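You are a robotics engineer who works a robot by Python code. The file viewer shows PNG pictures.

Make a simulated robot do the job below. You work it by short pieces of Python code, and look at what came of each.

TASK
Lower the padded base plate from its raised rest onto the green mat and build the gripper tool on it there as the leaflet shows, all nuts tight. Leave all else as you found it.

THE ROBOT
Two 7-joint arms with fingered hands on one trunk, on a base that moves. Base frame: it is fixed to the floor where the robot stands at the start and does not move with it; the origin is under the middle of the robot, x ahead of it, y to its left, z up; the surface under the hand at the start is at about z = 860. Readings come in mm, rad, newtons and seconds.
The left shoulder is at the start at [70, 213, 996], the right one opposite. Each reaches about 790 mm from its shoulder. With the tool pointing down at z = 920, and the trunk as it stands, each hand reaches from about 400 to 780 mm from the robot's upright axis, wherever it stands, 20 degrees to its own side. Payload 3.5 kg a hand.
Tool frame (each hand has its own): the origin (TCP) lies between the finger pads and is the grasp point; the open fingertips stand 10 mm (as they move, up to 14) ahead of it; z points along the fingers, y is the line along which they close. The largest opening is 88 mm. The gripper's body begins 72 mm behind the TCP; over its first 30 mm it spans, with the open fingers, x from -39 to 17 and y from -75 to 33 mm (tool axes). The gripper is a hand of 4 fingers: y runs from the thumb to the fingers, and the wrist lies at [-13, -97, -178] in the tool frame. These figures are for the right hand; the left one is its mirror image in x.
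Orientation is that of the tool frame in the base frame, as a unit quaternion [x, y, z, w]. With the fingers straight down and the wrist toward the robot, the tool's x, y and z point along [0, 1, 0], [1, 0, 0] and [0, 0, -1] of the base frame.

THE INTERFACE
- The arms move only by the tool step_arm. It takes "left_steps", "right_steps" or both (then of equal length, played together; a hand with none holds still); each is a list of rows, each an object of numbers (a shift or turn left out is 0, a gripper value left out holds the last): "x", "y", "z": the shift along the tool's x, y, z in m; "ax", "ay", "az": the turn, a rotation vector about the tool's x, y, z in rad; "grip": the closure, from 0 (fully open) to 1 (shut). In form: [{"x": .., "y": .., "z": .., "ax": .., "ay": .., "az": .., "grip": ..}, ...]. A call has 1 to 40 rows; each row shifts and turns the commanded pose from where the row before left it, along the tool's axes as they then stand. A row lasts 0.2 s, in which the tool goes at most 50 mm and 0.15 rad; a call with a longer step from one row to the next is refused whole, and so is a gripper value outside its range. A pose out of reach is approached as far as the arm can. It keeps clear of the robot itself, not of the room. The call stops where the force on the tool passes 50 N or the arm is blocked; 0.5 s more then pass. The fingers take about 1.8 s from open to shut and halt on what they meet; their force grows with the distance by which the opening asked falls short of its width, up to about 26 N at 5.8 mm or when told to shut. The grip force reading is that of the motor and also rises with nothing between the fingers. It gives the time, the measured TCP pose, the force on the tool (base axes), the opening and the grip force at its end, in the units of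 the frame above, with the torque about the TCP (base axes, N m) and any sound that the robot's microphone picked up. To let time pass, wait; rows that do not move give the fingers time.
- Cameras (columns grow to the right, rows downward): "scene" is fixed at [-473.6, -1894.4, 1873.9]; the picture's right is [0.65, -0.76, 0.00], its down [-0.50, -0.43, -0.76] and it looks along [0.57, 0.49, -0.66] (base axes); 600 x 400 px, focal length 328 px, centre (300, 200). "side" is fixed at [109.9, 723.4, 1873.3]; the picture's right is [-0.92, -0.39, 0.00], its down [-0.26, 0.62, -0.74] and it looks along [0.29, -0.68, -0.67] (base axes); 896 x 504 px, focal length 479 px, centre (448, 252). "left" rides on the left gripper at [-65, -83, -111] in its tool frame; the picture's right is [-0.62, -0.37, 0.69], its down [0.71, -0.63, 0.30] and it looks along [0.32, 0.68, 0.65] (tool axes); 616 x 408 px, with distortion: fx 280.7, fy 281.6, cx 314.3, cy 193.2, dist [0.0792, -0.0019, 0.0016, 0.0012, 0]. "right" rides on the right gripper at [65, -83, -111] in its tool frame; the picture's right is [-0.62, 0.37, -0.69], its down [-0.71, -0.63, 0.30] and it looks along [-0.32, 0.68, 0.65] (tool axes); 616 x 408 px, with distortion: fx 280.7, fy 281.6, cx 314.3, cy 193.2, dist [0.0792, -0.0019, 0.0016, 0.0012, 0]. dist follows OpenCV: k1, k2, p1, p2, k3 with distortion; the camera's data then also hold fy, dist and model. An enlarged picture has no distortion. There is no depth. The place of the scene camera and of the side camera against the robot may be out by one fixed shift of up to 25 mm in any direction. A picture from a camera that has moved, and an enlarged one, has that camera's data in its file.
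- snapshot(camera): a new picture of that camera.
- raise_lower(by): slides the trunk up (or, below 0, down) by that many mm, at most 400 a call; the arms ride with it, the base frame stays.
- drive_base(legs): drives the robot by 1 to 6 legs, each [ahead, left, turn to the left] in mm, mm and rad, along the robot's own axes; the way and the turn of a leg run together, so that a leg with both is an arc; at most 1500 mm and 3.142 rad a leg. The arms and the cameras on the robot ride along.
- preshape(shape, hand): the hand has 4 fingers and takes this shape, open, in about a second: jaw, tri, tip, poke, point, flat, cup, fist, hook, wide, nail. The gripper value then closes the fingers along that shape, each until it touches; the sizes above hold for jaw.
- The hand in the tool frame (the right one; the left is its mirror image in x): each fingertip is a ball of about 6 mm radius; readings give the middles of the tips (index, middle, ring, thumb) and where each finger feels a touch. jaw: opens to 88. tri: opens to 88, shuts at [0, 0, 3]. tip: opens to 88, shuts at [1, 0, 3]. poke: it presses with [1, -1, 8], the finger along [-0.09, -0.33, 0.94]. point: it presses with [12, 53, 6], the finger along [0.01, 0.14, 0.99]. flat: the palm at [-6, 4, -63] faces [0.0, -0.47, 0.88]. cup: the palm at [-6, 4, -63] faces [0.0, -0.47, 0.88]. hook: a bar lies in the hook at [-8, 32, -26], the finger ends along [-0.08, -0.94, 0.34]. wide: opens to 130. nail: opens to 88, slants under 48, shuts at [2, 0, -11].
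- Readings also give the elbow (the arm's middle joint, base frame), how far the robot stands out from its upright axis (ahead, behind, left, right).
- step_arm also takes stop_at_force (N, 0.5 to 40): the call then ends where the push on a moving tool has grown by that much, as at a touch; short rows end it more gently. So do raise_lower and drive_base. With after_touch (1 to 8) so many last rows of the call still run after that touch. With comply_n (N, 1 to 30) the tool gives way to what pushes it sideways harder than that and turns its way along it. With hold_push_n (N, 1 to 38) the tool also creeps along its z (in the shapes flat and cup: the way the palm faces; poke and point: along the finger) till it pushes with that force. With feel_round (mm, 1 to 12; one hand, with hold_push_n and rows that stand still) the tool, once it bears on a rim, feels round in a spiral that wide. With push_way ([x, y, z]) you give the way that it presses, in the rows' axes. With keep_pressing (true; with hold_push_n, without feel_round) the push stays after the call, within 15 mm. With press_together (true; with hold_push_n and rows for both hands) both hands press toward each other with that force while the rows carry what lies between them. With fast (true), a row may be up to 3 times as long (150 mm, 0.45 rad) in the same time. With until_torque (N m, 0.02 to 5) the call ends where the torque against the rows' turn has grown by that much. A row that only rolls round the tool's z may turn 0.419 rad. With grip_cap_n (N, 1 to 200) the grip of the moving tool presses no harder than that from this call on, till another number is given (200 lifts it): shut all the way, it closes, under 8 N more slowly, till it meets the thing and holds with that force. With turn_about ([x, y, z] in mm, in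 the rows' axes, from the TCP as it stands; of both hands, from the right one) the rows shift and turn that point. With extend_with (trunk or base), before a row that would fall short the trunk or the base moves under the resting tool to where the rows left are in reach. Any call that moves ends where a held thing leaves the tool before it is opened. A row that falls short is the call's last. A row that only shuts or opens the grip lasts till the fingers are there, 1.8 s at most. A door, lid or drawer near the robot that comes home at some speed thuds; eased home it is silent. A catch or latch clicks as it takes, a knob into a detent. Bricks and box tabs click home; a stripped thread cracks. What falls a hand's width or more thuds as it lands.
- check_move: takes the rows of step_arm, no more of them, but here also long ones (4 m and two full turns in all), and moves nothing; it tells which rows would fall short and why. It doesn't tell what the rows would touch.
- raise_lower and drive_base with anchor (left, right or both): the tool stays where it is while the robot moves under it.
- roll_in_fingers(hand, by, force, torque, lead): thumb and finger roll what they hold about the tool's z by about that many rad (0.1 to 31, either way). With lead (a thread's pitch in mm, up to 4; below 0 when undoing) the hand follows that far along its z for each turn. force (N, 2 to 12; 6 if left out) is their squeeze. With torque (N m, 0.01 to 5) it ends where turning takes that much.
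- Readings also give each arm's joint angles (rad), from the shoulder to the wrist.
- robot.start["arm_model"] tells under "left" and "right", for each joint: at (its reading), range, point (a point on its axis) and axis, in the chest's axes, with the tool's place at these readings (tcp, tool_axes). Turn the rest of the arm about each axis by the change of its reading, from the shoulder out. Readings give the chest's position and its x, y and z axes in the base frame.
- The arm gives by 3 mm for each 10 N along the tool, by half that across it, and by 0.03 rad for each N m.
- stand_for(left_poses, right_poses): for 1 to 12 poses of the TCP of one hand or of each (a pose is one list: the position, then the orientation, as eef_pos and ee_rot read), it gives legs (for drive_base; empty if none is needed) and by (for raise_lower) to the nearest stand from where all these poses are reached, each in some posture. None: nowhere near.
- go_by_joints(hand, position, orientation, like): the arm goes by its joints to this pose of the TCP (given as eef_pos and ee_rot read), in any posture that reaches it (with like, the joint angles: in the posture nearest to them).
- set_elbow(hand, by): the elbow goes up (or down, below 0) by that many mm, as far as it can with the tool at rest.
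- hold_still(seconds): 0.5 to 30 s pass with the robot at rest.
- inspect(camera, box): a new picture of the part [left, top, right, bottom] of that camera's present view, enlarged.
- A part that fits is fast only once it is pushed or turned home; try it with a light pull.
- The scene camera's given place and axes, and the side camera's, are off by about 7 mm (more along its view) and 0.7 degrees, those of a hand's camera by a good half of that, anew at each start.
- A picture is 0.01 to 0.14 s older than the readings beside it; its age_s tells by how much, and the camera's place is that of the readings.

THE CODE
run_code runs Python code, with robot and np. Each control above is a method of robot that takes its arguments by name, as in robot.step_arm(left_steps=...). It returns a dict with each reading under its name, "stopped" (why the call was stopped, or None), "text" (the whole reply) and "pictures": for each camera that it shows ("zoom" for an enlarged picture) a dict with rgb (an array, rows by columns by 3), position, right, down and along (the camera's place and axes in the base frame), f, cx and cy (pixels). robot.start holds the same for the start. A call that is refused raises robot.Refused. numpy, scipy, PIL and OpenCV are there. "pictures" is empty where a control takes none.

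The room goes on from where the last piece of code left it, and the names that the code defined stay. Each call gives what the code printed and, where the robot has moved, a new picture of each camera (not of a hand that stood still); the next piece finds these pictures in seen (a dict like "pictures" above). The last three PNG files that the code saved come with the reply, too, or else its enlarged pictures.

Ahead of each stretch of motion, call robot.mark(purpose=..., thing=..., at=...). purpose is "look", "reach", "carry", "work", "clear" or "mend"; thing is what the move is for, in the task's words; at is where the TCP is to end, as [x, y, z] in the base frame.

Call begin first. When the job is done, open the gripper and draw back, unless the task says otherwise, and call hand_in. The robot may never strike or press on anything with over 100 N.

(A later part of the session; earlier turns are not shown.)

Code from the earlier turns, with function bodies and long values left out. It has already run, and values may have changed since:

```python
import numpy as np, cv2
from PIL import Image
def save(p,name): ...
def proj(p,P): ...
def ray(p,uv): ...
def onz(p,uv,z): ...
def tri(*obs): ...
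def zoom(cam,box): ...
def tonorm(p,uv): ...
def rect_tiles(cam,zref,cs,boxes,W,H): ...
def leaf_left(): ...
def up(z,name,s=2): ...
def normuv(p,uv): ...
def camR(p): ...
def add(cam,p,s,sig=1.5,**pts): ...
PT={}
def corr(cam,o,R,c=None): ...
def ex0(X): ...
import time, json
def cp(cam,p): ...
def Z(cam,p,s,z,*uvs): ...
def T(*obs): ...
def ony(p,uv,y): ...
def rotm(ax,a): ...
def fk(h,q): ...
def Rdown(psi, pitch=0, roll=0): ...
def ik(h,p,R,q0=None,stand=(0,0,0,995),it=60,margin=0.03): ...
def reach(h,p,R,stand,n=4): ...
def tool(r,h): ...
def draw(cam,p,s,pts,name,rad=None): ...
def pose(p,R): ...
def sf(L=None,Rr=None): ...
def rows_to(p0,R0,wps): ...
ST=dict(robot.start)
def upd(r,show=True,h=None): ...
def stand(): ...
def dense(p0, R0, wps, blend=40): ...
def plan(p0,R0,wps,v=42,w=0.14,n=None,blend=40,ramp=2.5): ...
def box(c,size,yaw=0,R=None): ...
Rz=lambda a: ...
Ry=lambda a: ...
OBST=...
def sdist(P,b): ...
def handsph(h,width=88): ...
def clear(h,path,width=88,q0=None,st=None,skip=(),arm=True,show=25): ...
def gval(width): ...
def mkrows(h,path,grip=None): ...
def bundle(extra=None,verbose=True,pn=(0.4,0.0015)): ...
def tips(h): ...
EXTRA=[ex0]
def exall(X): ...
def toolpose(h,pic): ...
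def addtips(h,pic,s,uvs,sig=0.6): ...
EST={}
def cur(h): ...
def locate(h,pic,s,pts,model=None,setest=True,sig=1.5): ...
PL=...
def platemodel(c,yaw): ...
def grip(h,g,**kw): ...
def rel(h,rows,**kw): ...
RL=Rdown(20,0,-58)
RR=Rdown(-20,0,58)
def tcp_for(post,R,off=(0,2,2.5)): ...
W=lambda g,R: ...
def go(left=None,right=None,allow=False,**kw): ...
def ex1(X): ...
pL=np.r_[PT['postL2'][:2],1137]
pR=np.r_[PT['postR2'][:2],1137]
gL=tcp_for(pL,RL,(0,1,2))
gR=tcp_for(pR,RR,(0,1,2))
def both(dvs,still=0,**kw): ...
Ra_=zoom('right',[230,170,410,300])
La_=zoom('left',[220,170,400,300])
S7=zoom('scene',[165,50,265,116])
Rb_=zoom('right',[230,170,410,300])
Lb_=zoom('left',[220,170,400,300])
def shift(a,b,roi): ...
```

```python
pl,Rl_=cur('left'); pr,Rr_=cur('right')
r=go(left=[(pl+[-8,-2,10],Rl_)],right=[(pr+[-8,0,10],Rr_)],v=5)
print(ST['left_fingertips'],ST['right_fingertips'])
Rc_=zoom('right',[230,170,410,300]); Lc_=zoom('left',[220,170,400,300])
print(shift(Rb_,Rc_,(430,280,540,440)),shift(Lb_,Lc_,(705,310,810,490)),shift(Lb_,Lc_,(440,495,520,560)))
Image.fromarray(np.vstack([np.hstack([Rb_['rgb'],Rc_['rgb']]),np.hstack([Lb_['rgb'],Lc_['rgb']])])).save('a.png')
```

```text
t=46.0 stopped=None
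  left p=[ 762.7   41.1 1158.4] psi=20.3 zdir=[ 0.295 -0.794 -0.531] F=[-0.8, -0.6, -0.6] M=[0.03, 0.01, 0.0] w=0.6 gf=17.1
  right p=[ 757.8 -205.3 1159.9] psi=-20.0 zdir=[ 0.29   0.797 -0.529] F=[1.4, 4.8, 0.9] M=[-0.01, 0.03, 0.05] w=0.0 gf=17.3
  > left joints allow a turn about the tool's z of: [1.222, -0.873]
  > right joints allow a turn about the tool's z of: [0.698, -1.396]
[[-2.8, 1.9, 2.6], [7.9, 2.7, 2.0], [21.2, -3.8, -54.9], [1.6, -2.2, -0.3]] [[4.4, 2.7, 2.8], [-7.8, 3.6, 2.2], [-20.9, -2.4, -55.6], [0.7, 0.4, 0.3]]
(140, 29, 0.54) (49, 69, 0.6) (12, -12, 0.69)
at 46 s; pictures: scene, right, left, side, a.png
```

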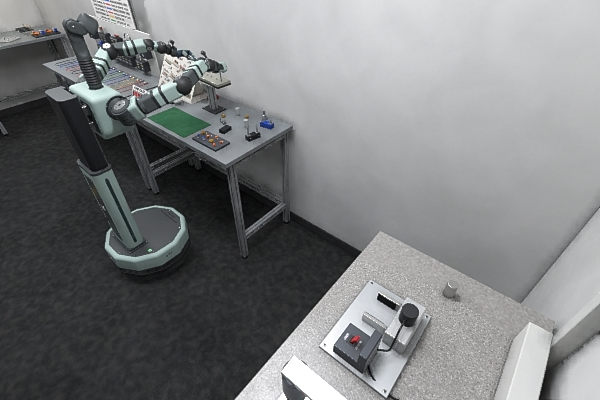

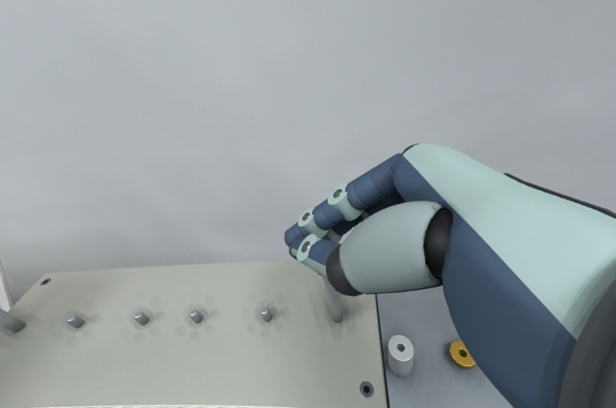

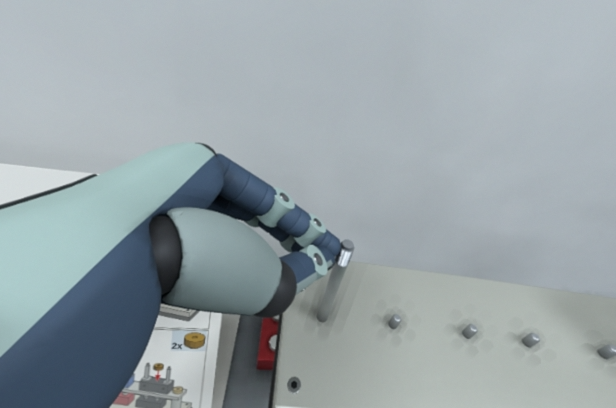

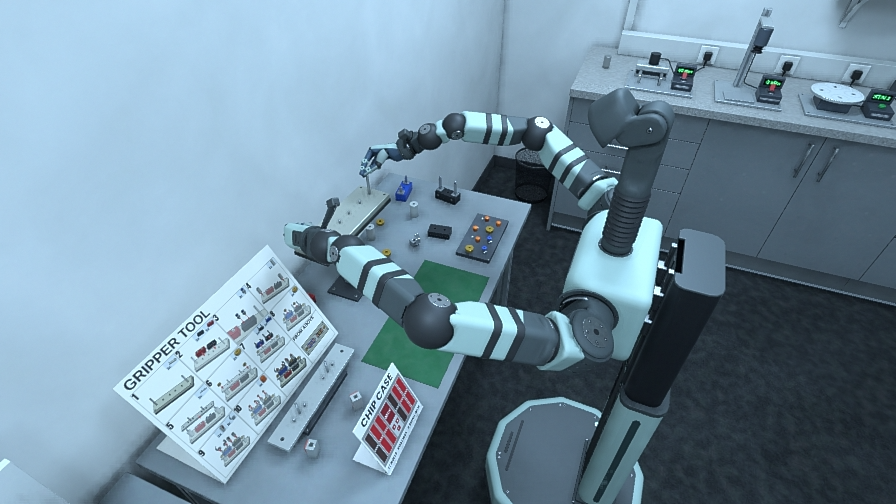

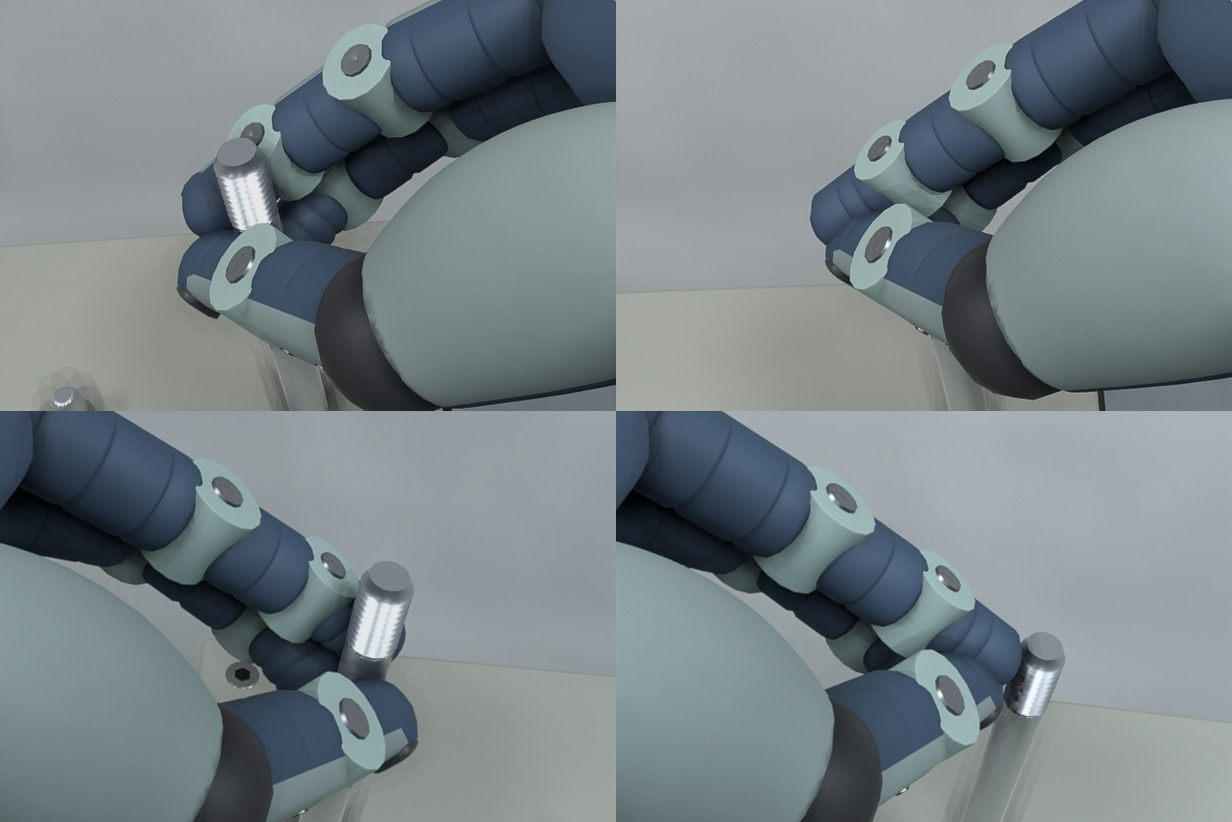

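```python
q=cp('left',seen['left']); a=[onz(q,uv,z) for uv,z in (((347.5,244),1162.2),((397,317),1098),((474,327),1098),((535,336),1098),((294,384),1089.1))]
q=cp('right',seen['right']); b=[onz(q,uv,z) for uv,z in (((71,317),1098),((138,314),1098),((193,312),1098),((264.5,310),1098),((366.5,389),1089.1),((45,282),1089.1))]
print(np.round(a,1),np.round(b,1))
def fitplate(names,P):
    A=np.array([PL[n][:2] for n in names]); B=np.array(P)[:,:2]; a0,b0=A.mean(0),B.mean(0)
    H=(A-a0).T@(B-b0); th=np.arctan2(H[0,1]-H[1,0],H[0,0]+H[1,1]); R=Rz(np.degrees(th))[:2,:2]; c=b0-R@a0
    print('fit res',np.abs(A@R.T+c-B).max().round(1)); return c,np.degrees(th)
c,yaw=fitplate(['postL','d1','d2','d3','p_FL','d1','d2','d3','d4','p_FR','p_BL'],a+b); print(c,yaw)
pc=np.r_[c,1089.1]
OBST['plate']=box((c[0],c[1],1075.5),(102,300,27),yaw); M=platemodel(pc,yaw)
OBST['pL']=box(M['postL']-[0,0,37],(8,8,74)); OBST['pR']=box(M['postR']-[0,0,37],(8,8,74))
TH=57
def endpose(h,c,yaw,zb,gap,th=TH):
    s=1 if h=='left' else -1
    R=Rdown(yaw+s*90,-th); tip=np.array([s*8.6,68.5,-10.5])
    P=np.r_[c[:2],zb+11]+Rz(yaw)@np.array([0,s*(149.8+6+gap),0])
    return P-R@tip,R
for bx,cz in ((150,1146),(165,1146),(150,1200),(165,1200)):
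    for h in('left','right'):
        st=(bx,-99,0,cz); p0,R0=cur(h); p0=p0+[bx-38,0,0]-R0[:,2]*40
        p1,R1=endpose(h,c,yaw,1062,0); p2,R2=endpose(h,(541,-84),0,861,0)
        path=plan(p0,R0,[(p1,R1,1),(p1+[0,0,25],R1),(p1+[-150,0,25],R1),(p2+[0,0,50],R2),(p2,R2)],v=30)
        q=np.array(ST[h+'_joint angles']); out=[]
        for k,pp in enumerate(path):
            q,e,J=ik(h,pp[0],pp[1],q,st)
            if abs(pp[2]-2)<0.3 or k==len(path)-1: out.append((q.round(2),round(e,1)))
        print(bx,cz,h,out[0],out[-1])
```

```text
[[ 766.4   30.2 1162.2]
 [ 765.3  -18.4 1098. ]
 [ 763.   -70.4 1098. ]
 [ 761.  -111.1 1098. ]
 [ 729.3   47.6 1089.1]] [[ 766.1  -19.2 1098. ]
 [ 763.6  -71.2 1098. ]
 [ 761.7 -112.8 1098. ]
 [ 759.5 -164.9 1098. ]
 [ 717.4 -228.  1089.1]
 [ 806.5   42.7 1089.1]]
fit res 2.0
[762.28092969 -91.80679622] -2.369224256663851
150 1146 left (array([ 2.14, -0.02,  0.33,  0.47,  0.85, -1.68,  0.87]), np.float64(0.1)) (array([ 1.91,  0.93,  1.23,  2.17,  1.07, -0.24,  1.28]), np.float64(0.2))
150 1146 right (array([ 2.17, -0.03,  0.42,  0.53,  1.05, -1.58,  0.82]), np.float64(0.1)) (array([ 1.86,  0.85,  1.29,  2.17,  1.07, -0.21,  1.37]), np.float64(0.2))
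165 1146 left (array([ 2.2 ,  0.  ,  0.4 ,  0.59,  1.02, -1.6 ,  0.74]), np.float64(0.1)) (array([ 1.92,  0.96,  1.23,  2.24,  1.07, -0.22,  1.32]), np.float64(0.2))
165 1146 right (array([ 2.21, -0.  ,  0.51,  0.62,  1.22, -1.49,  0.69]), np.float64(0.1)) (array([ 1.86,  0.87,  1.3 ,  2.24,  1.07, -0.19,  1.41]), np.float64(0.2))
150 1200 left (array([ 2.09,  0.03,  0.5 ,  0.58,  1.06, -1.45,  0.7 ]), np.float64(0.1)) (array([ 1.69,  0.93,  1.28,  2.12,  1.05, -0.1 ,  1.19]), np.float64(0.2))
150 1200 right (array([ 2.08,  0.02,  0.65,  0.57,  1.28, -1.32,  0.63]), np.float64(0.2)) (array([ 1.65,  0.84,  1.34,  2.12,  1.06, -0.06,  1.27]), np.float64(0.2))
165 1200 left (array([ 2.14,  0.09,  0.64,  0.69,  1.2 , -1.32,  0.62]), np.float64(0.1)) (array([ 1.69,  0.96,  1.28,  2.19,  1.05, -0.07,  1.22]), np.float64(0.2))
165 1200 right (array([ 2.1 ,  0.11,  0.87,  0.66,  1.43, -1.11,  0.57]), np.float64(0.1)) (array([ 1.64,  0.87,  1.34,  2.18,  1.07, -0.03,  1.3 ]), np.float64(0.2))
at 46 s; pictures: none, as the robot has not moved
```

```python
robot.mark(purpose='mend',thing='base plate',at=[762,-200,1075])
EST.clear()
r=upd(robot.step_arm(left_steps=[dict(grip=0.45)],right_steps=[dict(grip=0.45)],grip_cap_n=200))
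W={}
for h in('left','right'):
    p0,R0=cur(h); p1,R1=endpose(h,c,yaw,1062+18,30)
    pm=p0-R0[:,2]*45+[-10,0,5]
    W[h]=[(pm,R0,20),(p1+[-125,0,0],R1)]
pa=go(left=W['left'],right=W['right'],dry=True,v=35)
for h in pa: clear(h,pa[h],50)
```

```text
t=48.8 stopped=None
  left p=[ 762.5   38.9 1158.8] psi=20.1 zdir=[ 0.292 -0.795 -0.531] F=[0.6, -0.6, 0.0] M=[-0.02, 0.01, -0.01] w=46.7 gf=0.1
  right p=[ 757.7 -204.4 1159.2] psi=-19.9 zdir=[ 0.287  0.798 -0.53 ] F=[0.3, -0.6, -0.7] M=[-0.02, -0.01, -0.01] w=50.9 gf=0.0
  > left_mean force: [0.01, 0.41, -0.1]
  > right_mean force: [0.06, 0.56, 0.2]
  > left joints allow a turn about the tool's z of: [1.222, -0.873]
  > right joints allow a turn about the tool's z of: [0.698, -1.396]
14 rows; ['every row is in reach']
left ikerr 0.3 {'pL': (20, 'tip', 0)}
right ikerr 0.2 {'pR': (14, 'tip', 0)}
at 49 s; pictures: scene, right, left, side
```

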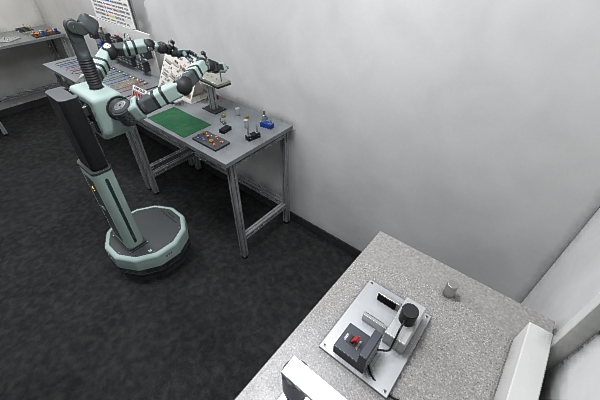

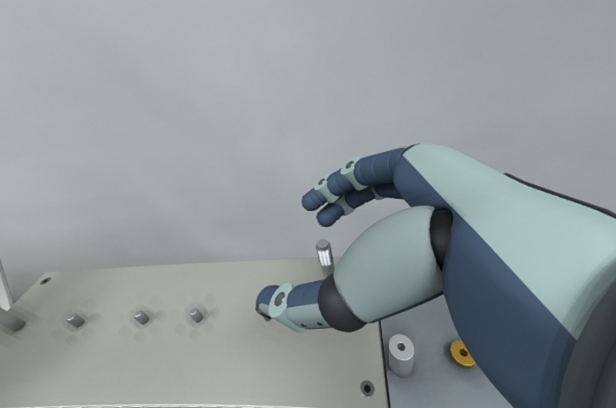

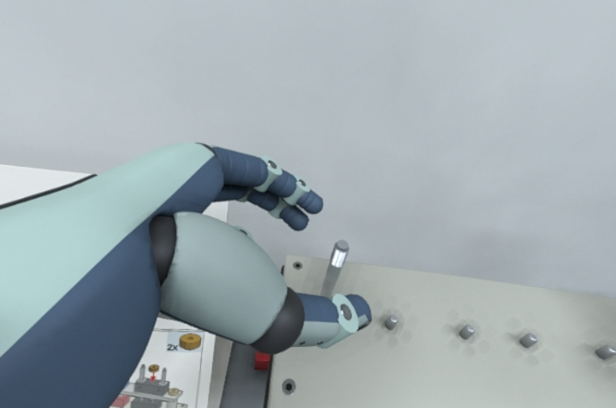

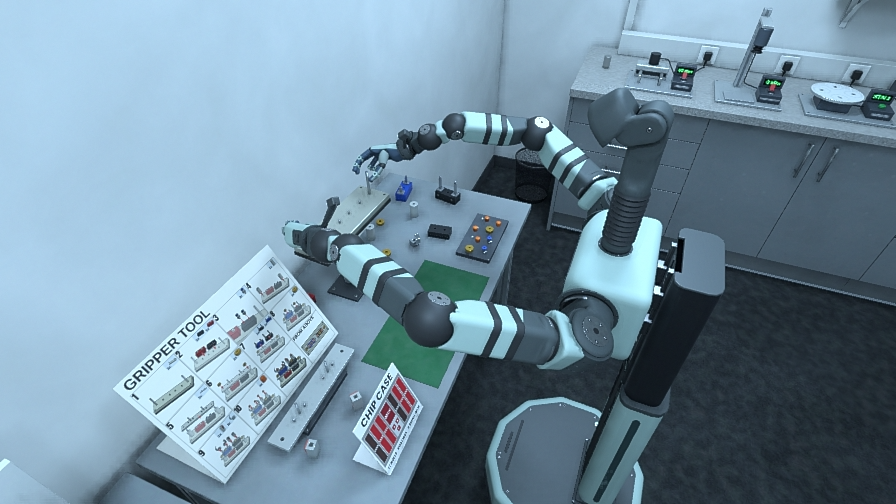

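```python
r=go(left=W['left'],right=W['right'],v=35)
upd(robot.preshape(shape='wide',hand='left'),False); upd(robot.preshape(shape='wide',hand='right'),False)
for h in('left','right'):
    print(ST[h+'_fingertips'],ST[h+'_joint angles'],ST[h+'_elbow'])
    p,R=cur(h); clear(h,[(p+[d,0,0],R) for d in range(0,140,10)],128,arm=False,show=40)
```

```text
t=52.6 stopped=None
  left p=[ 651.7   46.  1143.3] psi=88.0 zdir=[-0.036 -0.837 -0.546] F=[0.1, -0.9, 0.1] M=[-0.01, 0.01, 0.01] w=46.8 gf=0.1
  right p=[ 638.4 -234.1 1142.7] psi=-92.1 zdir=[ 0.038  0.839 -0.543] F=[-0.6, -0.3, 0.3] M=[0.01, 0.0, 0.02] w=50.9 gf=0.2
  > left joints allow a turn about the tool's z of: [2.967, -0.175]
  > right joints allow a turn about the tool's z of: [0.349, -0.175]
[[-5.9, 69.9, -11.1], [9.3, 71.8, -11.3], [22.9, 70.9, -14.4], [-1.4, -70.8, -13.1]] [2.164, 0.037, 0.316, 0.531, 0.871, -1.651, 0.808] [367.1, 116.3, 1290.3]
left ikerr 0.0 {'leaflet': (28, 'finger', 13), 'plate': (16, 'tip', 6), 'pL': (34, 'thumb', 12)}
[[6.3, 69.2, -12.7], [-9.0, 69.0, -10.2], [-22.9, 62.7, -9.4], [0.0, -70.3, -12.0]] [2.231, 0.07, 0.49, 0.661, 1.148, -1.473, 0.702] [355.2, -321.8, 1305.3]
right ikerr 0.0 {'plate': (19, 'tip', 13), 'pR': (34, 'thumb', 12)}
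at 54 s; pictures: scene, right, left, side
```

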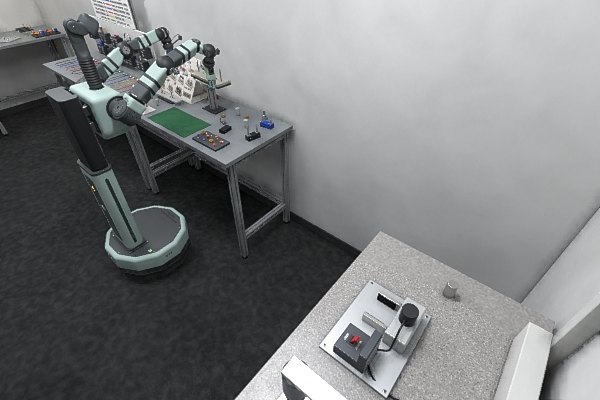

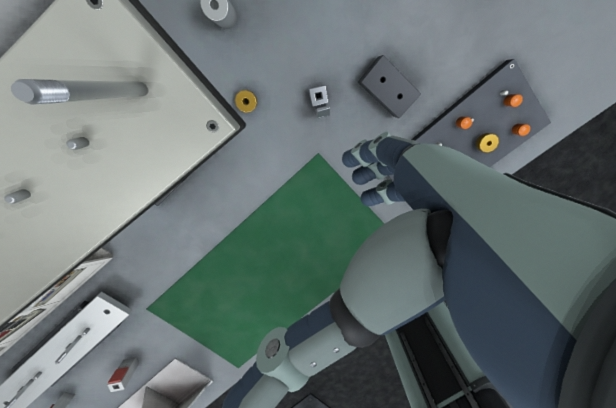

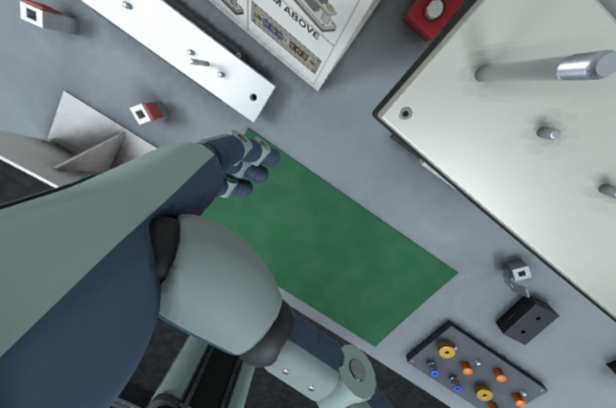

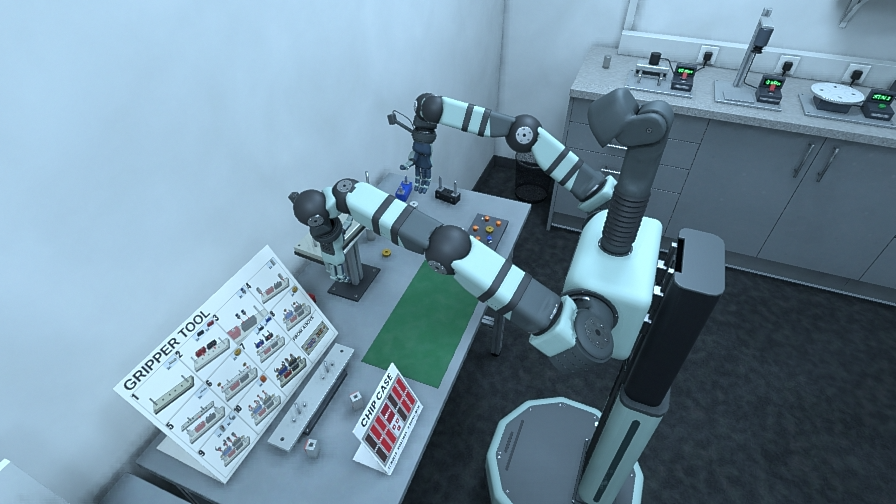

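```python
R10=zoom('right',[190,0,430,170]); up(R10,'a.png')
R11=zoom('right',[430,50,560,170]); up(R11,'b.png')
L10=zoom('left',[10,0,330,160]); up(L10,'c.png')
L11=zoom('left',[390,240,600,408]); R10f=seen['right']; L10f=seen['left']
robot.mark(purpose='reach',thing='base plate',at=[762,-200,1125])
r=upd(robot.drive_base(legs=[[124,0,0]])); EST.clear(); print(ST['robot x, y, heading'])
```

```text
t=56.5 stopped=None
  left p=[ 774.3   47.3 1143.5] psi=88.0 zdir=[-0.033 -0.837 -0.546] F=[0.1, 0.0, 0.2] M=[-0.01, 0.02, 0.0] w=129.8 gf=0.1
  right p=[ 761.7 -233.4 1141.2] psi=-92.1 zdir=[ 0.034  0.839 -0.543] F=[-0.9, -0.6, -0.1] M=[-0.01, 0.03, 0.01] w=129.5 gf=0.0
[156.7, -99.1, 0.005]
at 56 s; pictures: scene, right, left, side, a.png, b.png, c.png
```

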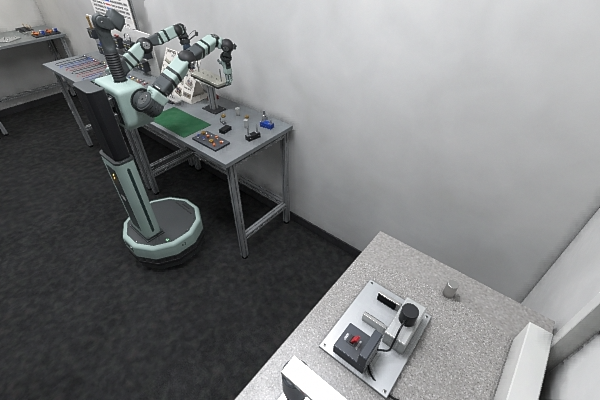

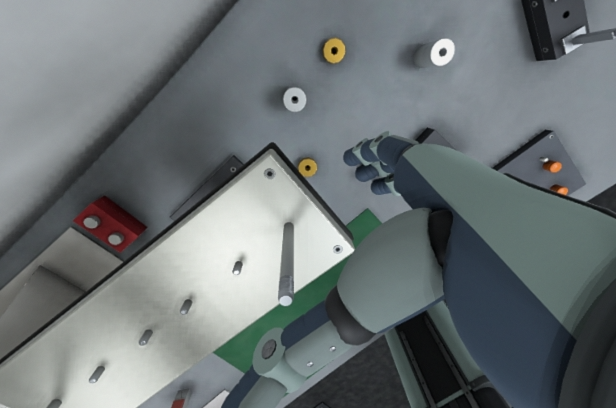

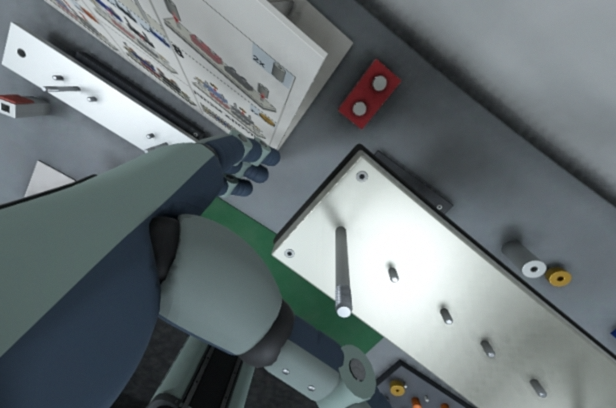

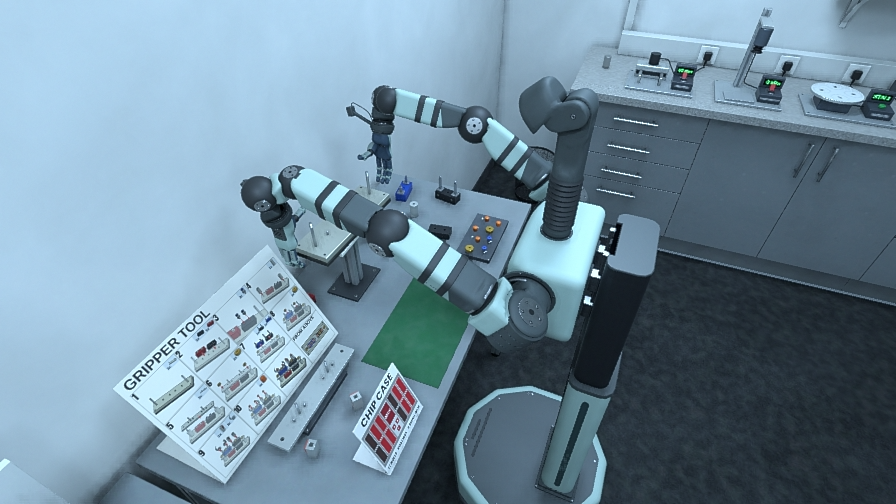

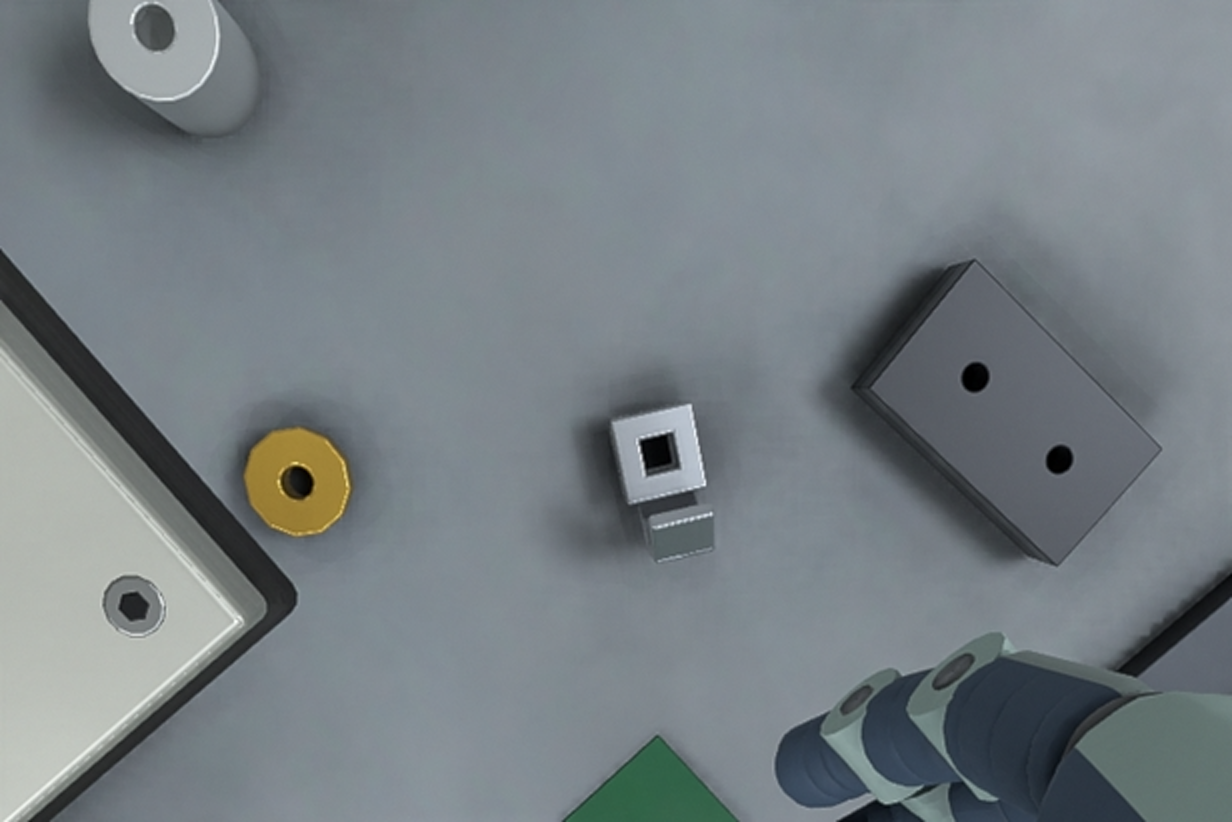

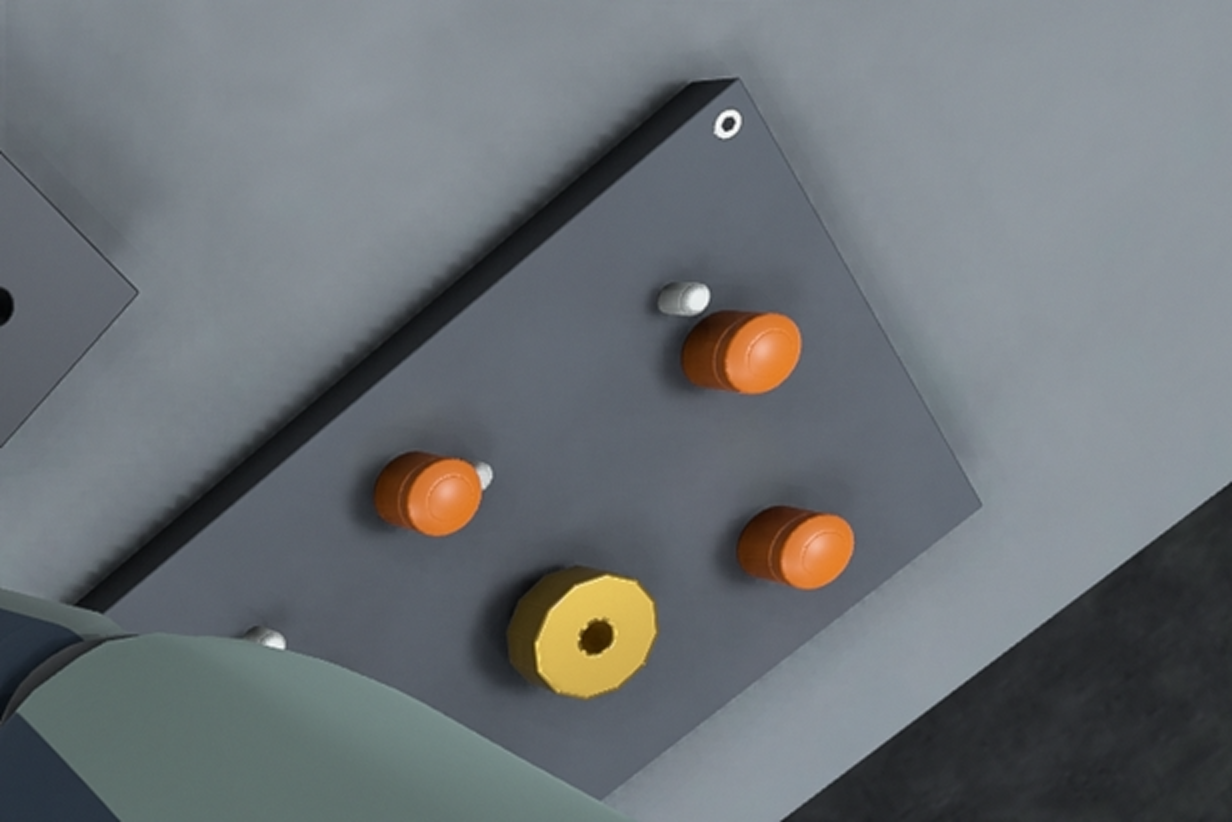

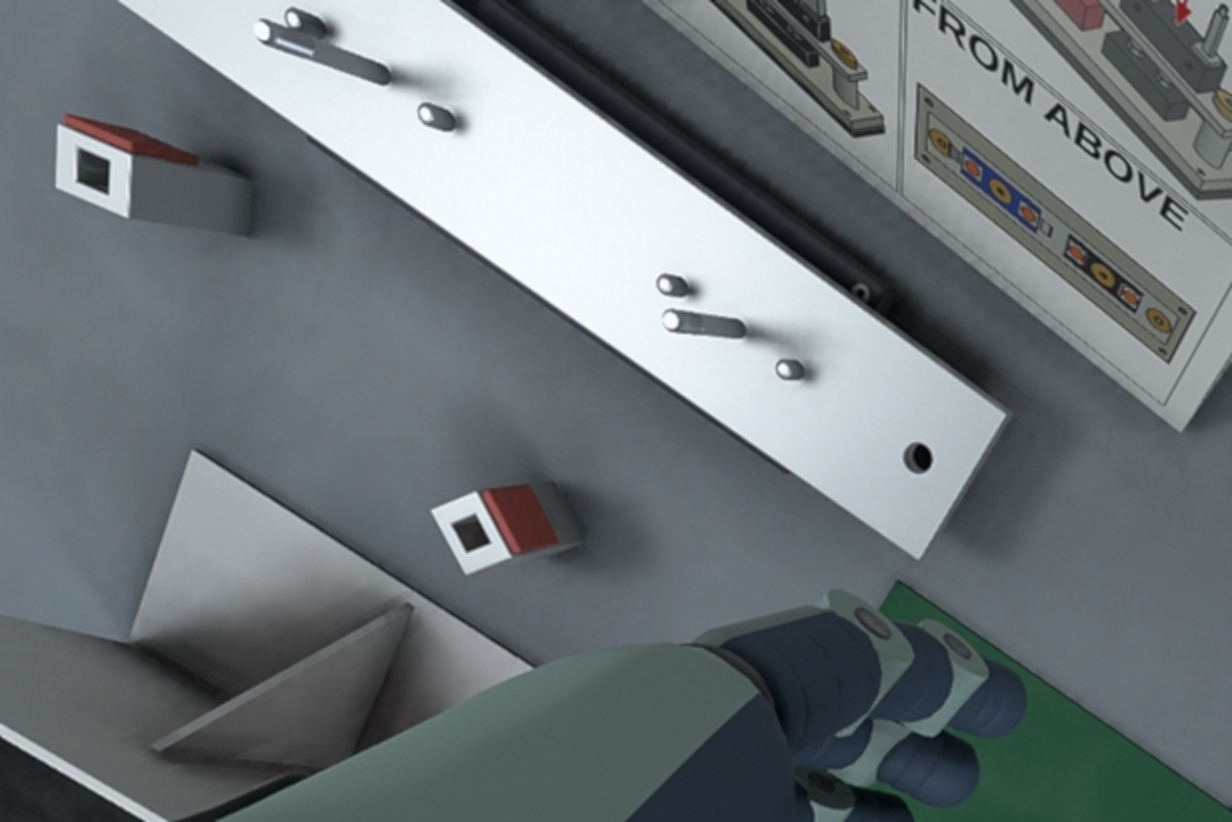

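```python
R12=zoom('right',[170,110,440,320]); up(R12,'a.png')
L12=zoom('left',[200,110,470,330]); up(L12,'b.png')
L13=zoom('left',[270,20,460,160]); up(L13,'c.png')
R13=zoom('right',[250,0,616,200]); R12f=seen['right']; L12f=seen['left']
print(ST['left_fingertips'],ST['right_fingertips'])
```

```text
[[-5.9, 69.9, -11.1], [9.3, 71.8, -11.3], [22.9, 70.9, -14.4], [-1.4, -70.8, -13.1]] [[5.9, 70.4, -12.5], [-9.4, 71.3, -11.0], [-22.9, 70.9, -14.4], [0.0, -70.2, -13.6]]
at 56 s; pictures: a.png, b.png, c.png
```

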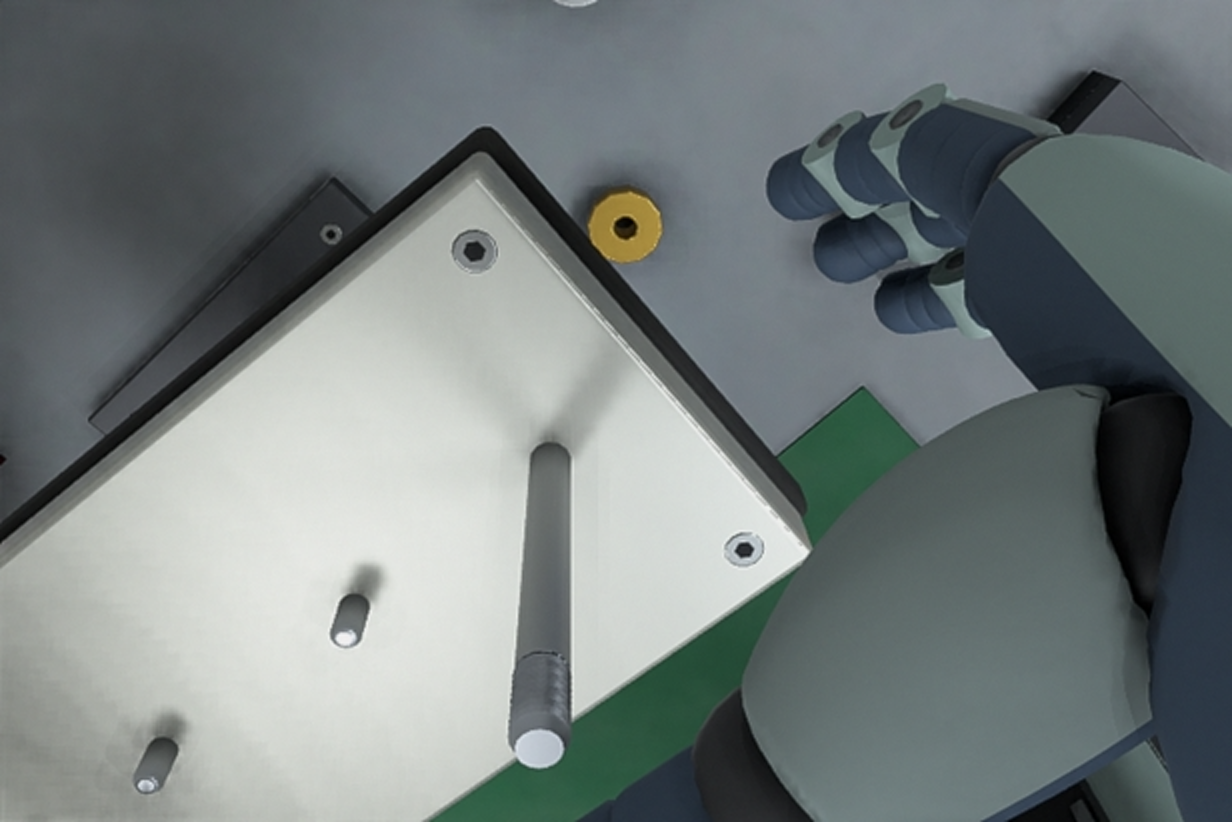

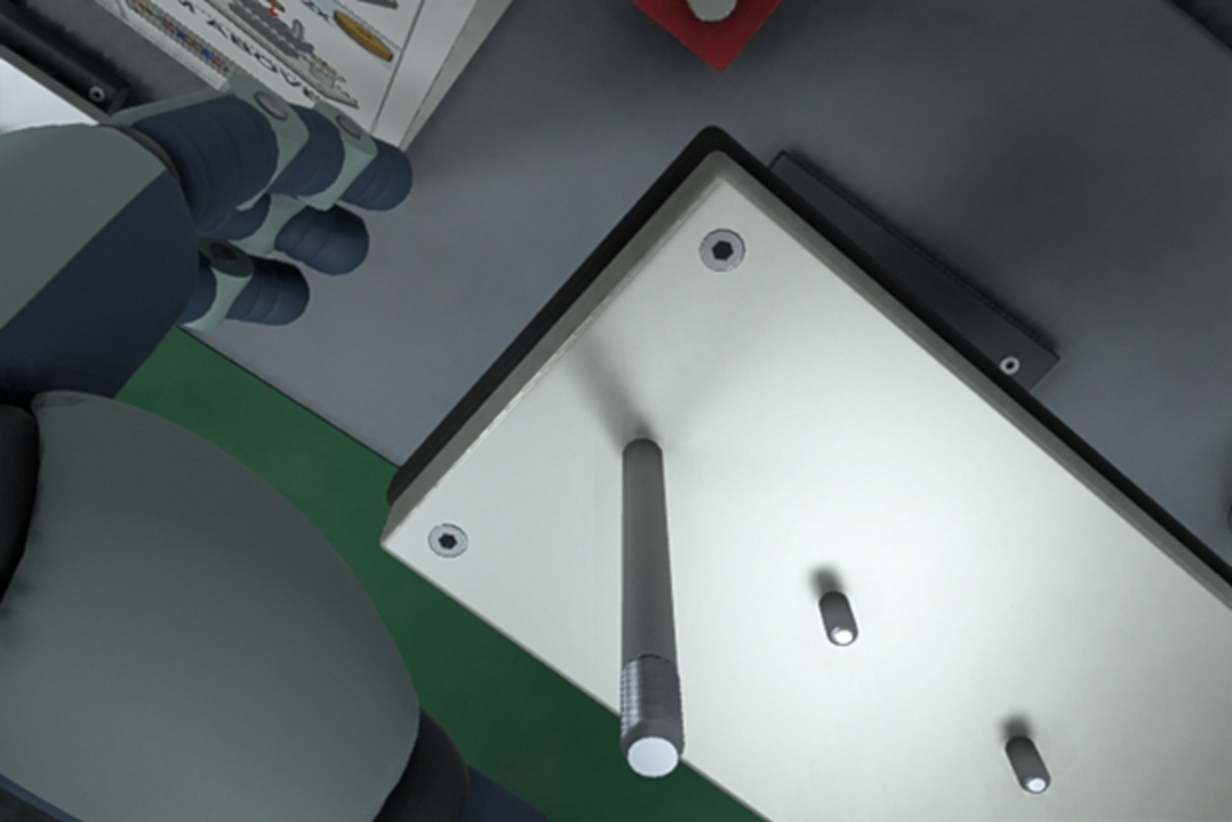

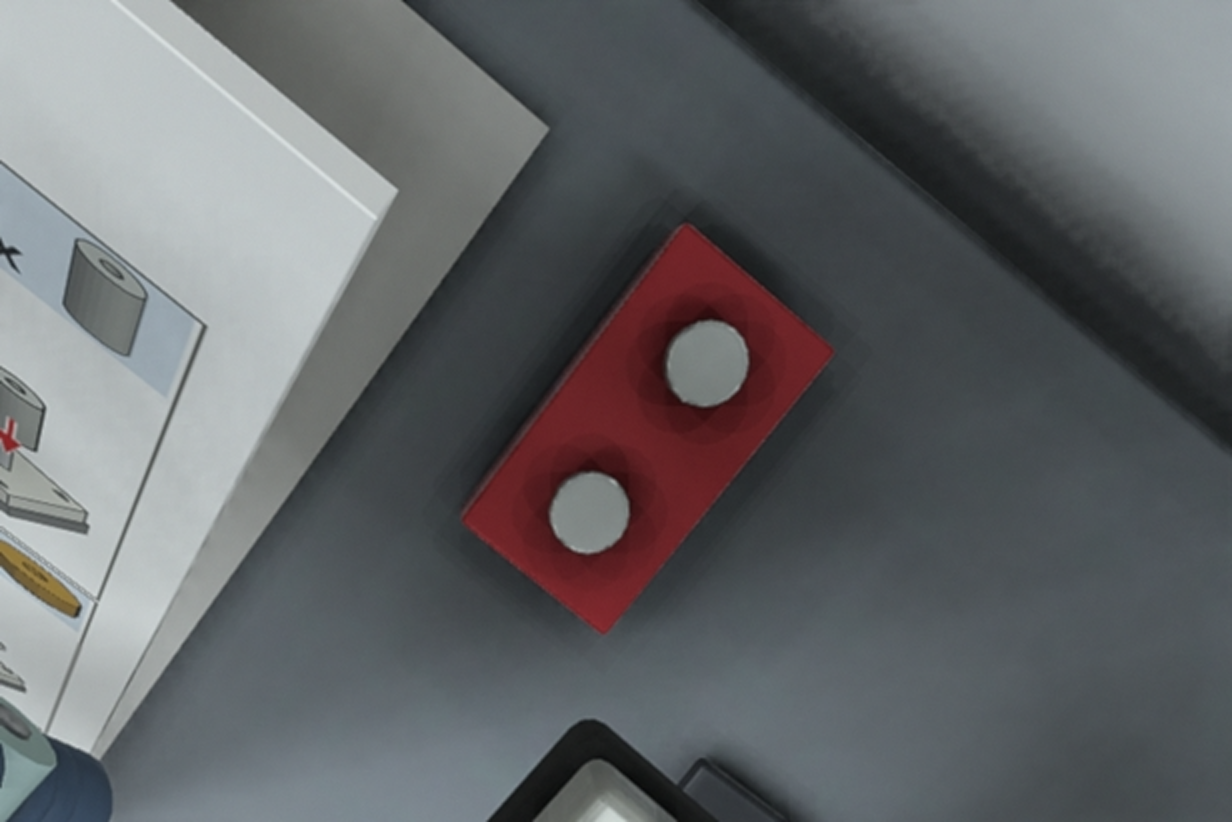

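```python
add('right',R10,2,s1=(154,27),n1=(297,482),h1=(659,453),bh1=(975,377),bh2=(1059,459),m_BR=(658,736),p_FR3=(134,606))
add('right',R11,2,sig=2.5,ts2=(728,123),n4=(596,636),c2=(448,495),c3=(768,350),c4=(822,548))
add('left',L10,2,g2=(93,172),g1=(471,533),tsL=(263,31),tsR=(671,320),thR=(918,458),m_BL=(897,580),lf_R=(1181,432))
add('right',R12,2,p_BR3=(475,251),p_FR3=(744,549),postR3=(540,748),d43=(345,637),d33=(147,786),f_BR=(331,234),n1=(625,227),m_BR=(863,387))
add('left',L12,2,p_BL3=(722,250),p_FL3=(448,540),postL3=(653,757),d13=(842,635),d23=(1036,785),f_BR=(1009,365))
add('left',L13,2,sig=2.5,redk1=(590,513),redk2=(707,363),lf_T=(398,189))
add('right',R12f,1,sig=0.8,redk1=(115.5,239.5),redk2=(91,222),s1=(294,99.5),n2=(334,50.5),s2=(442.5,52),kh=(566,14),d23=(142,343),d13=(93,380))
add('left',L12f,1,sig=0.8,s1=(534,269),n2=(560,277),d33=(492,354),d43=(543,393))
add('left',L10f,1,sig=0.8,p_FL3=(405,113.5),m_BR=(457.5,272),h1=(521,272),postL3=(607,65),d13=(553,134))
add('right',R10f,1,sig=0.8,m_BL=(146.5,308),thR=(106,312),postR3=(22,91),d43=(72,144))
for n,k in(('postL3','postL'),('postR3','postR'),('p_BR3','p_BR'),('p_BL3','p_BL')): PT[n]=M[k].copy()
add('right',R12,2,p_BR3=(475,251)); add('left',L12,2,p_BL3=(722,250))
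def ex2(X):
    e=[]
    for a in ('postL','postR','d1','d2','d3','d4','p_FL','p_FR','p_BL','p_BR'): e.append((X[a][2]-X[a+'3'][2])/0.2)
    for a,b in(('postL','postR'),('d1','d4'),('p_FL','p_BR'),('p_BL','p_FR'),('p_FL','p_BL'),('p_FR','p_BR')):
        e.append((np.linalg.norm(X[a]-X[b])-np.linalg.norm(X[a+'3']-X[b+'3']))/0.2)
    return e
EXTRA.append(ex2)
t0=time.time(); names=bundle(exall,2,pn=(0.7,0.0015)); print(time.time()-t0)
for n in names:
    if not n.startswith('tip') and not (n[:-1] in PL and n[-1]=='2') and n not in PL: print(n,PT[n].round(1),end='; ')
c,yaw=fitplate(list(PL),[PT[k+'3'] for k in PL]); print(c,yaw)
print({k:(Rz(-yaw)@(PT[k+'3']-np.r_[c,1089])).round(1).tolist() for k in PL})
```

```text
rms 0.4402470475374582
scene [ 5.3 -5.3 10.6] [-0.04  0.47 -0.18]
side [ -1.5 -11.2   9.2] [-0.22 -0.25  0.01]
left [ 0.2 -1.3  9.2] [-0.02  0.39 -0.22]
right [-0.  -0.1  1.8] [-0.08 -0.06 -0.09]
left [ 458.   85. 1329.] [ 0.  -0.1  0.5] [-0.01 -0.01 -0.04]
left [ 596.  -16. 1328.] [-0.6  0.   0.8] [-0.03 -0.   -0.03]
left [ 658.   93. 1270.] [ 0.1 -1.2  0.3] [ 0.07 -0.01 -0.03]
left [ 666.  -26. 1297.] [0.5 0.2 0.2] [-0.01  0.    0.04]
left [ 719.   92. 1273.] [ 0.1  0.1 -0.9] [0.07 0.02 0.02]
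left [ 841.   93. 1272.] [-0.1  0.7 -0.8] [-0.09  0.03  0.02]
right [ 411. -202. 1409.] [ 0.5 -0.7 -0.6] [ 0.06  0.01 -0.03]
right [ 548. -300. 1410.] [1.  0.2 1.3] [-0.05  0.06  0.04]
right [ 656. -256. 1270.] [0.3 0.1 0. ] [-0.02  0.02 -0.08]
right [ 669. -138. 1298.] [-0.   0.2  0.2] [ 0.  0. -0.]
right [ 672. -139. 1298.] [-0.5  0.5 -0.7] [-0.03 -0.03 -0.02]
right [ 701. -284. 1274.] [-0.1 -0.4 -0.1] [ 0.04 -0.07  0.02]
right [ 824. -284. 1274.] [-1.5 -0.1  0.2] [-0.   -0.01  0.05]
2.2602052688598633
bh1 [ 629.8 -370.7  885.3]; bh2 [ 598.5 -376.1  885. ]; blh [ 822.2 -526.3  891.4]; blt1 [ 817.  -495.4  923.8]; blt2 [ 827.  -556.5  923.7]; c1 [ 484.  -376.2  887.9]; c2 [ 510.3 -423.5  887.9]; c3 [ 492.4 -485.7  888. ]; c4 [ 449.5 -477.4  887.9]; d13 [ 763.2  -19.3 1098.1]; d23 [ 760.8  -71.2 1098.5]; d33 [ 759.1 -112.7 1098.6]; d43 [ 757.1 -164.6 1098.3]; f_BL [792.5 -25.8 870.4]; f_BR [ 795.2 -135.6  870.4]; f_FL [720.4 -27.8 870.4]; f_FR [ 723.3 -137.6  870.4]; ft1 [ 447.6 -335.2  894.3]; ft2 [ 449.1 -385.1  894.6]; g1 [539.5 262.9 904.6]; g2 [566.1 395.8 904.3]; h1 [ 669.3 -296.   880.6]; h2 [ 889.5 -446.8  881.4]; kh [ 667.9 -563.4  891. ]; kt1 [ 698.2 -568.4  947.4]; kt2 [ 636.9 -558.4  947.8]; lf_R [695.  102.  864.7]; lf_T [ 845.7  101.8 1125.4]; m_BL [596.7 153.1 862. ]; m_BR [ 607.6 -245.2  862.1]; m_FL [387.6 147.3 861.9]; n1 [ 726.4 -218.9  875.4]; n2 [ 818.5 -343.7  875.3]; n3 [ 491.7 -323.4  888.8]; n4 [ 464.8 -433.5  888.5]; p_BL3 [ 805.2   43.7 1089.4]; p_BR3 [ 793.1 -231.3 1089.2]; p_FL3 [ 727.6   47.1 1089.1]; p_FR3 [ 715.3 -227.8 1089.1]; postL3 [ 765.3   29.4 1162.9]; postR3 [ 754.8 -213.6 1162.9]; redk1 [832.7  49.3 895.9]; redk2 [869.   48.7 895.7]; s1 [ 809.9 -269.   911.5]; s2 [ 734.9 -431.8  911.5]; thL [634.9 406.4 893.7]; thR [641.7 162.5 893.7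]; ts1 [ 426.1 -311.7  875.4]; ts2 [ 529.  -506.3  874.6]; tsL [636.9 342.1 935.3]; tsR [640.  226.5 935. ]; fit res 0.7
[760.15485831 -92.03055943] -2.511414420361904
{'d1': [-0.2, 72.8, 9.1], 'd2': [-0.2, 20.8, 9.5], 'd3': [-0.2, -20.7, 9.6], 'd4': [0.1, -72.7, 9.3], 'p_BL': [39.0, 137.6, 0.4], 'p_BR': [39.0, -137.7, 0.2], 'p_FL': [-38.6, 137.6, 0.1], 'p_FR': [-38.8, -137.6, 0.1], 'postL': [-0.1, 121.5, 73.9], 'postR': [-0.1, -121.7, 73.9]}
at 56 s; pictures: none, as the robot has not moved
```

```python
PL={'d1':(0,72.75,9.2),'d2':(0,20.75,9.2),'d3':(0,-20.75,9.2),'d4':(0,-72.75,9.2),'p_BL':(38.8,137.6,0),'p_BR':(38.8,-137.6,0),'p_FL':(-38.8,137.6,0),'p_FR':(-38.8,-137.6,0),'postL':(0,121.6,73.7),'postR':(0,-121.6,73.7)}
locate('right',R12,2,dict(p_BR3=(475,251),p_FR3=(744,549),postR3=(540,748),d43=(345,637),d33=(147,786)))
locate('left',L12,2,dict(p_BL3=(722,250),p_FL3=(448,540),postL3=(653,757),d13=(842,635),d23=(1036,785)))
def endpose(h,c,yaw,zb,gap,th=TH):
    s=1 if h=='left' else -1
    R=Rdown(yaw+s*90,-th); tip=np.array([s*8.5,70.8,-11.8])
    P=np.r_[c[:2],zb+10.5]+Rz(yaw)@np.array([0,s*(149.5+6+gap),0])
    return P-R@tip,R
W={h:[endpose(h,c,yaw,1063,14),endpose(h,c,yaw,1062.3,2)] for h in('left','right')}
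pa=go(left=W['left'],right=W['right'],dry=True,v=14)
OBST['pL']=box(PT['postL3']-[0,0,37],(8,8,74)); OBST['pR']=box(PT['postR3']-[0,0,37],(8,8,74))
for h in pa: clear(h,pa[h],128,skip=('plate',))
r=go(left=W['left'],right=W['right'],v=14)
r=upd(robot.step_arm(left_steps=[{}]*6,right_steps=[{}]*6,hold_push_n=16,press_together=True)); EST.clear()
print(ST['left_fingertips'],ST['right_fingertips'])
Ra_=zoom('right',[260,90,440,230]); up(Ra_,'a.png')
La_=zoom('left',[190,90,370,230]); up(La_,'b.png')
S7=zoom('scene',[175,55,255,108]); up(S7,'c.png')
```

```text
right shift [ 1.   1.2 -0.4] [-0.02  0.03 -0.07] res 0.9 tool [ 762.1 -232.2 1143.1] reading [761.7, -233.4, 1141.2]
left shift [-0.4 -0.4  1. ] [-0.01  0.04  0.01] res 0.6 tool [ 773.6   48.4 1142.3] reading [774.3, 47.3, 1143.5]
5 rows; ['every row is in reach']
left ikerr 0.2 {'pL': (9, 'thenar', 4)}
right ikerr 0.2 {'pR': (9, 'thenar', 4)}
t=57.9 stopped=None
  left p=[ 773.5   16.4 1125.9] psi=88.2 zdir=[-0.035 -0.835 -0.549] F=[-0.3, -0.4, 0.2] M=[-0.03, -0.01, 0.02] w=129.8 gf=0.0
  right p=[ 763.7 -201.9 1123.8] psi=-93.0 zdir=[ 0.04   0.838 -0.544] F=[0.3, -0.6, -0.4] M=[-0.02, -0.03, 0.03] w=129.5 gf=0.1
  > left joints allow a turn about the tool's z of: [0.175, -0.175]
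  > right joints allow a turn about the tool's z of: [0.349, 0.0]
t=59.6 stopped=None
  left p=[ 773.1    6.  1127.5] psi=87.7 zdir=[-0.03  -0.82  -0.571] F=[-0.8, 15.2, 2.3] M=[0.96, -0.01, -0.09] w=129.8 gf=0.0
  right p=[ 764.3 -192.8 1125.2] psi=-93.1 zdir=[ 0.05   0.82  -0.571] F=[-1.3, -17.0, 2.6] M=[-0.94, 0.06, 0.08] w=129.5 gf=0.2
  > left_mean force: [0.31, 9.1, 1.86]
  > left_touch: [[-5.2, 72.2, -11.4], [10.0, 74.9, -11.2], [23.4, 69.9, -12.1], -]
  > right_mean force: [-0.52, -9.8, 1.64]
  > right_touch: [[5.1, 72.3, -10.8], [-8.7, 71.8, -9.9], [-23.5, 72.3, -10.7], -]
  > left joints allow a turn about the tool's z of: [0.175, -0.175]
  > right joints allow a turn about the tool's z of: [0.349, 0.0]
[[-5.3, 73.1, -13.6], [10.1, 74.9, -14.0], [23.0, 72.0, -14.9], [-1.4, -70.8, -13.1]] [[4.5, 72.0, -15.1], [-9.4, 74.6, -12.8], [-23.5, 71.8, -15.7], [0.0, -70.2, -13.6]]
at 60 s; pictures: scene, right, left, side, a.png, b.png, c.png
```

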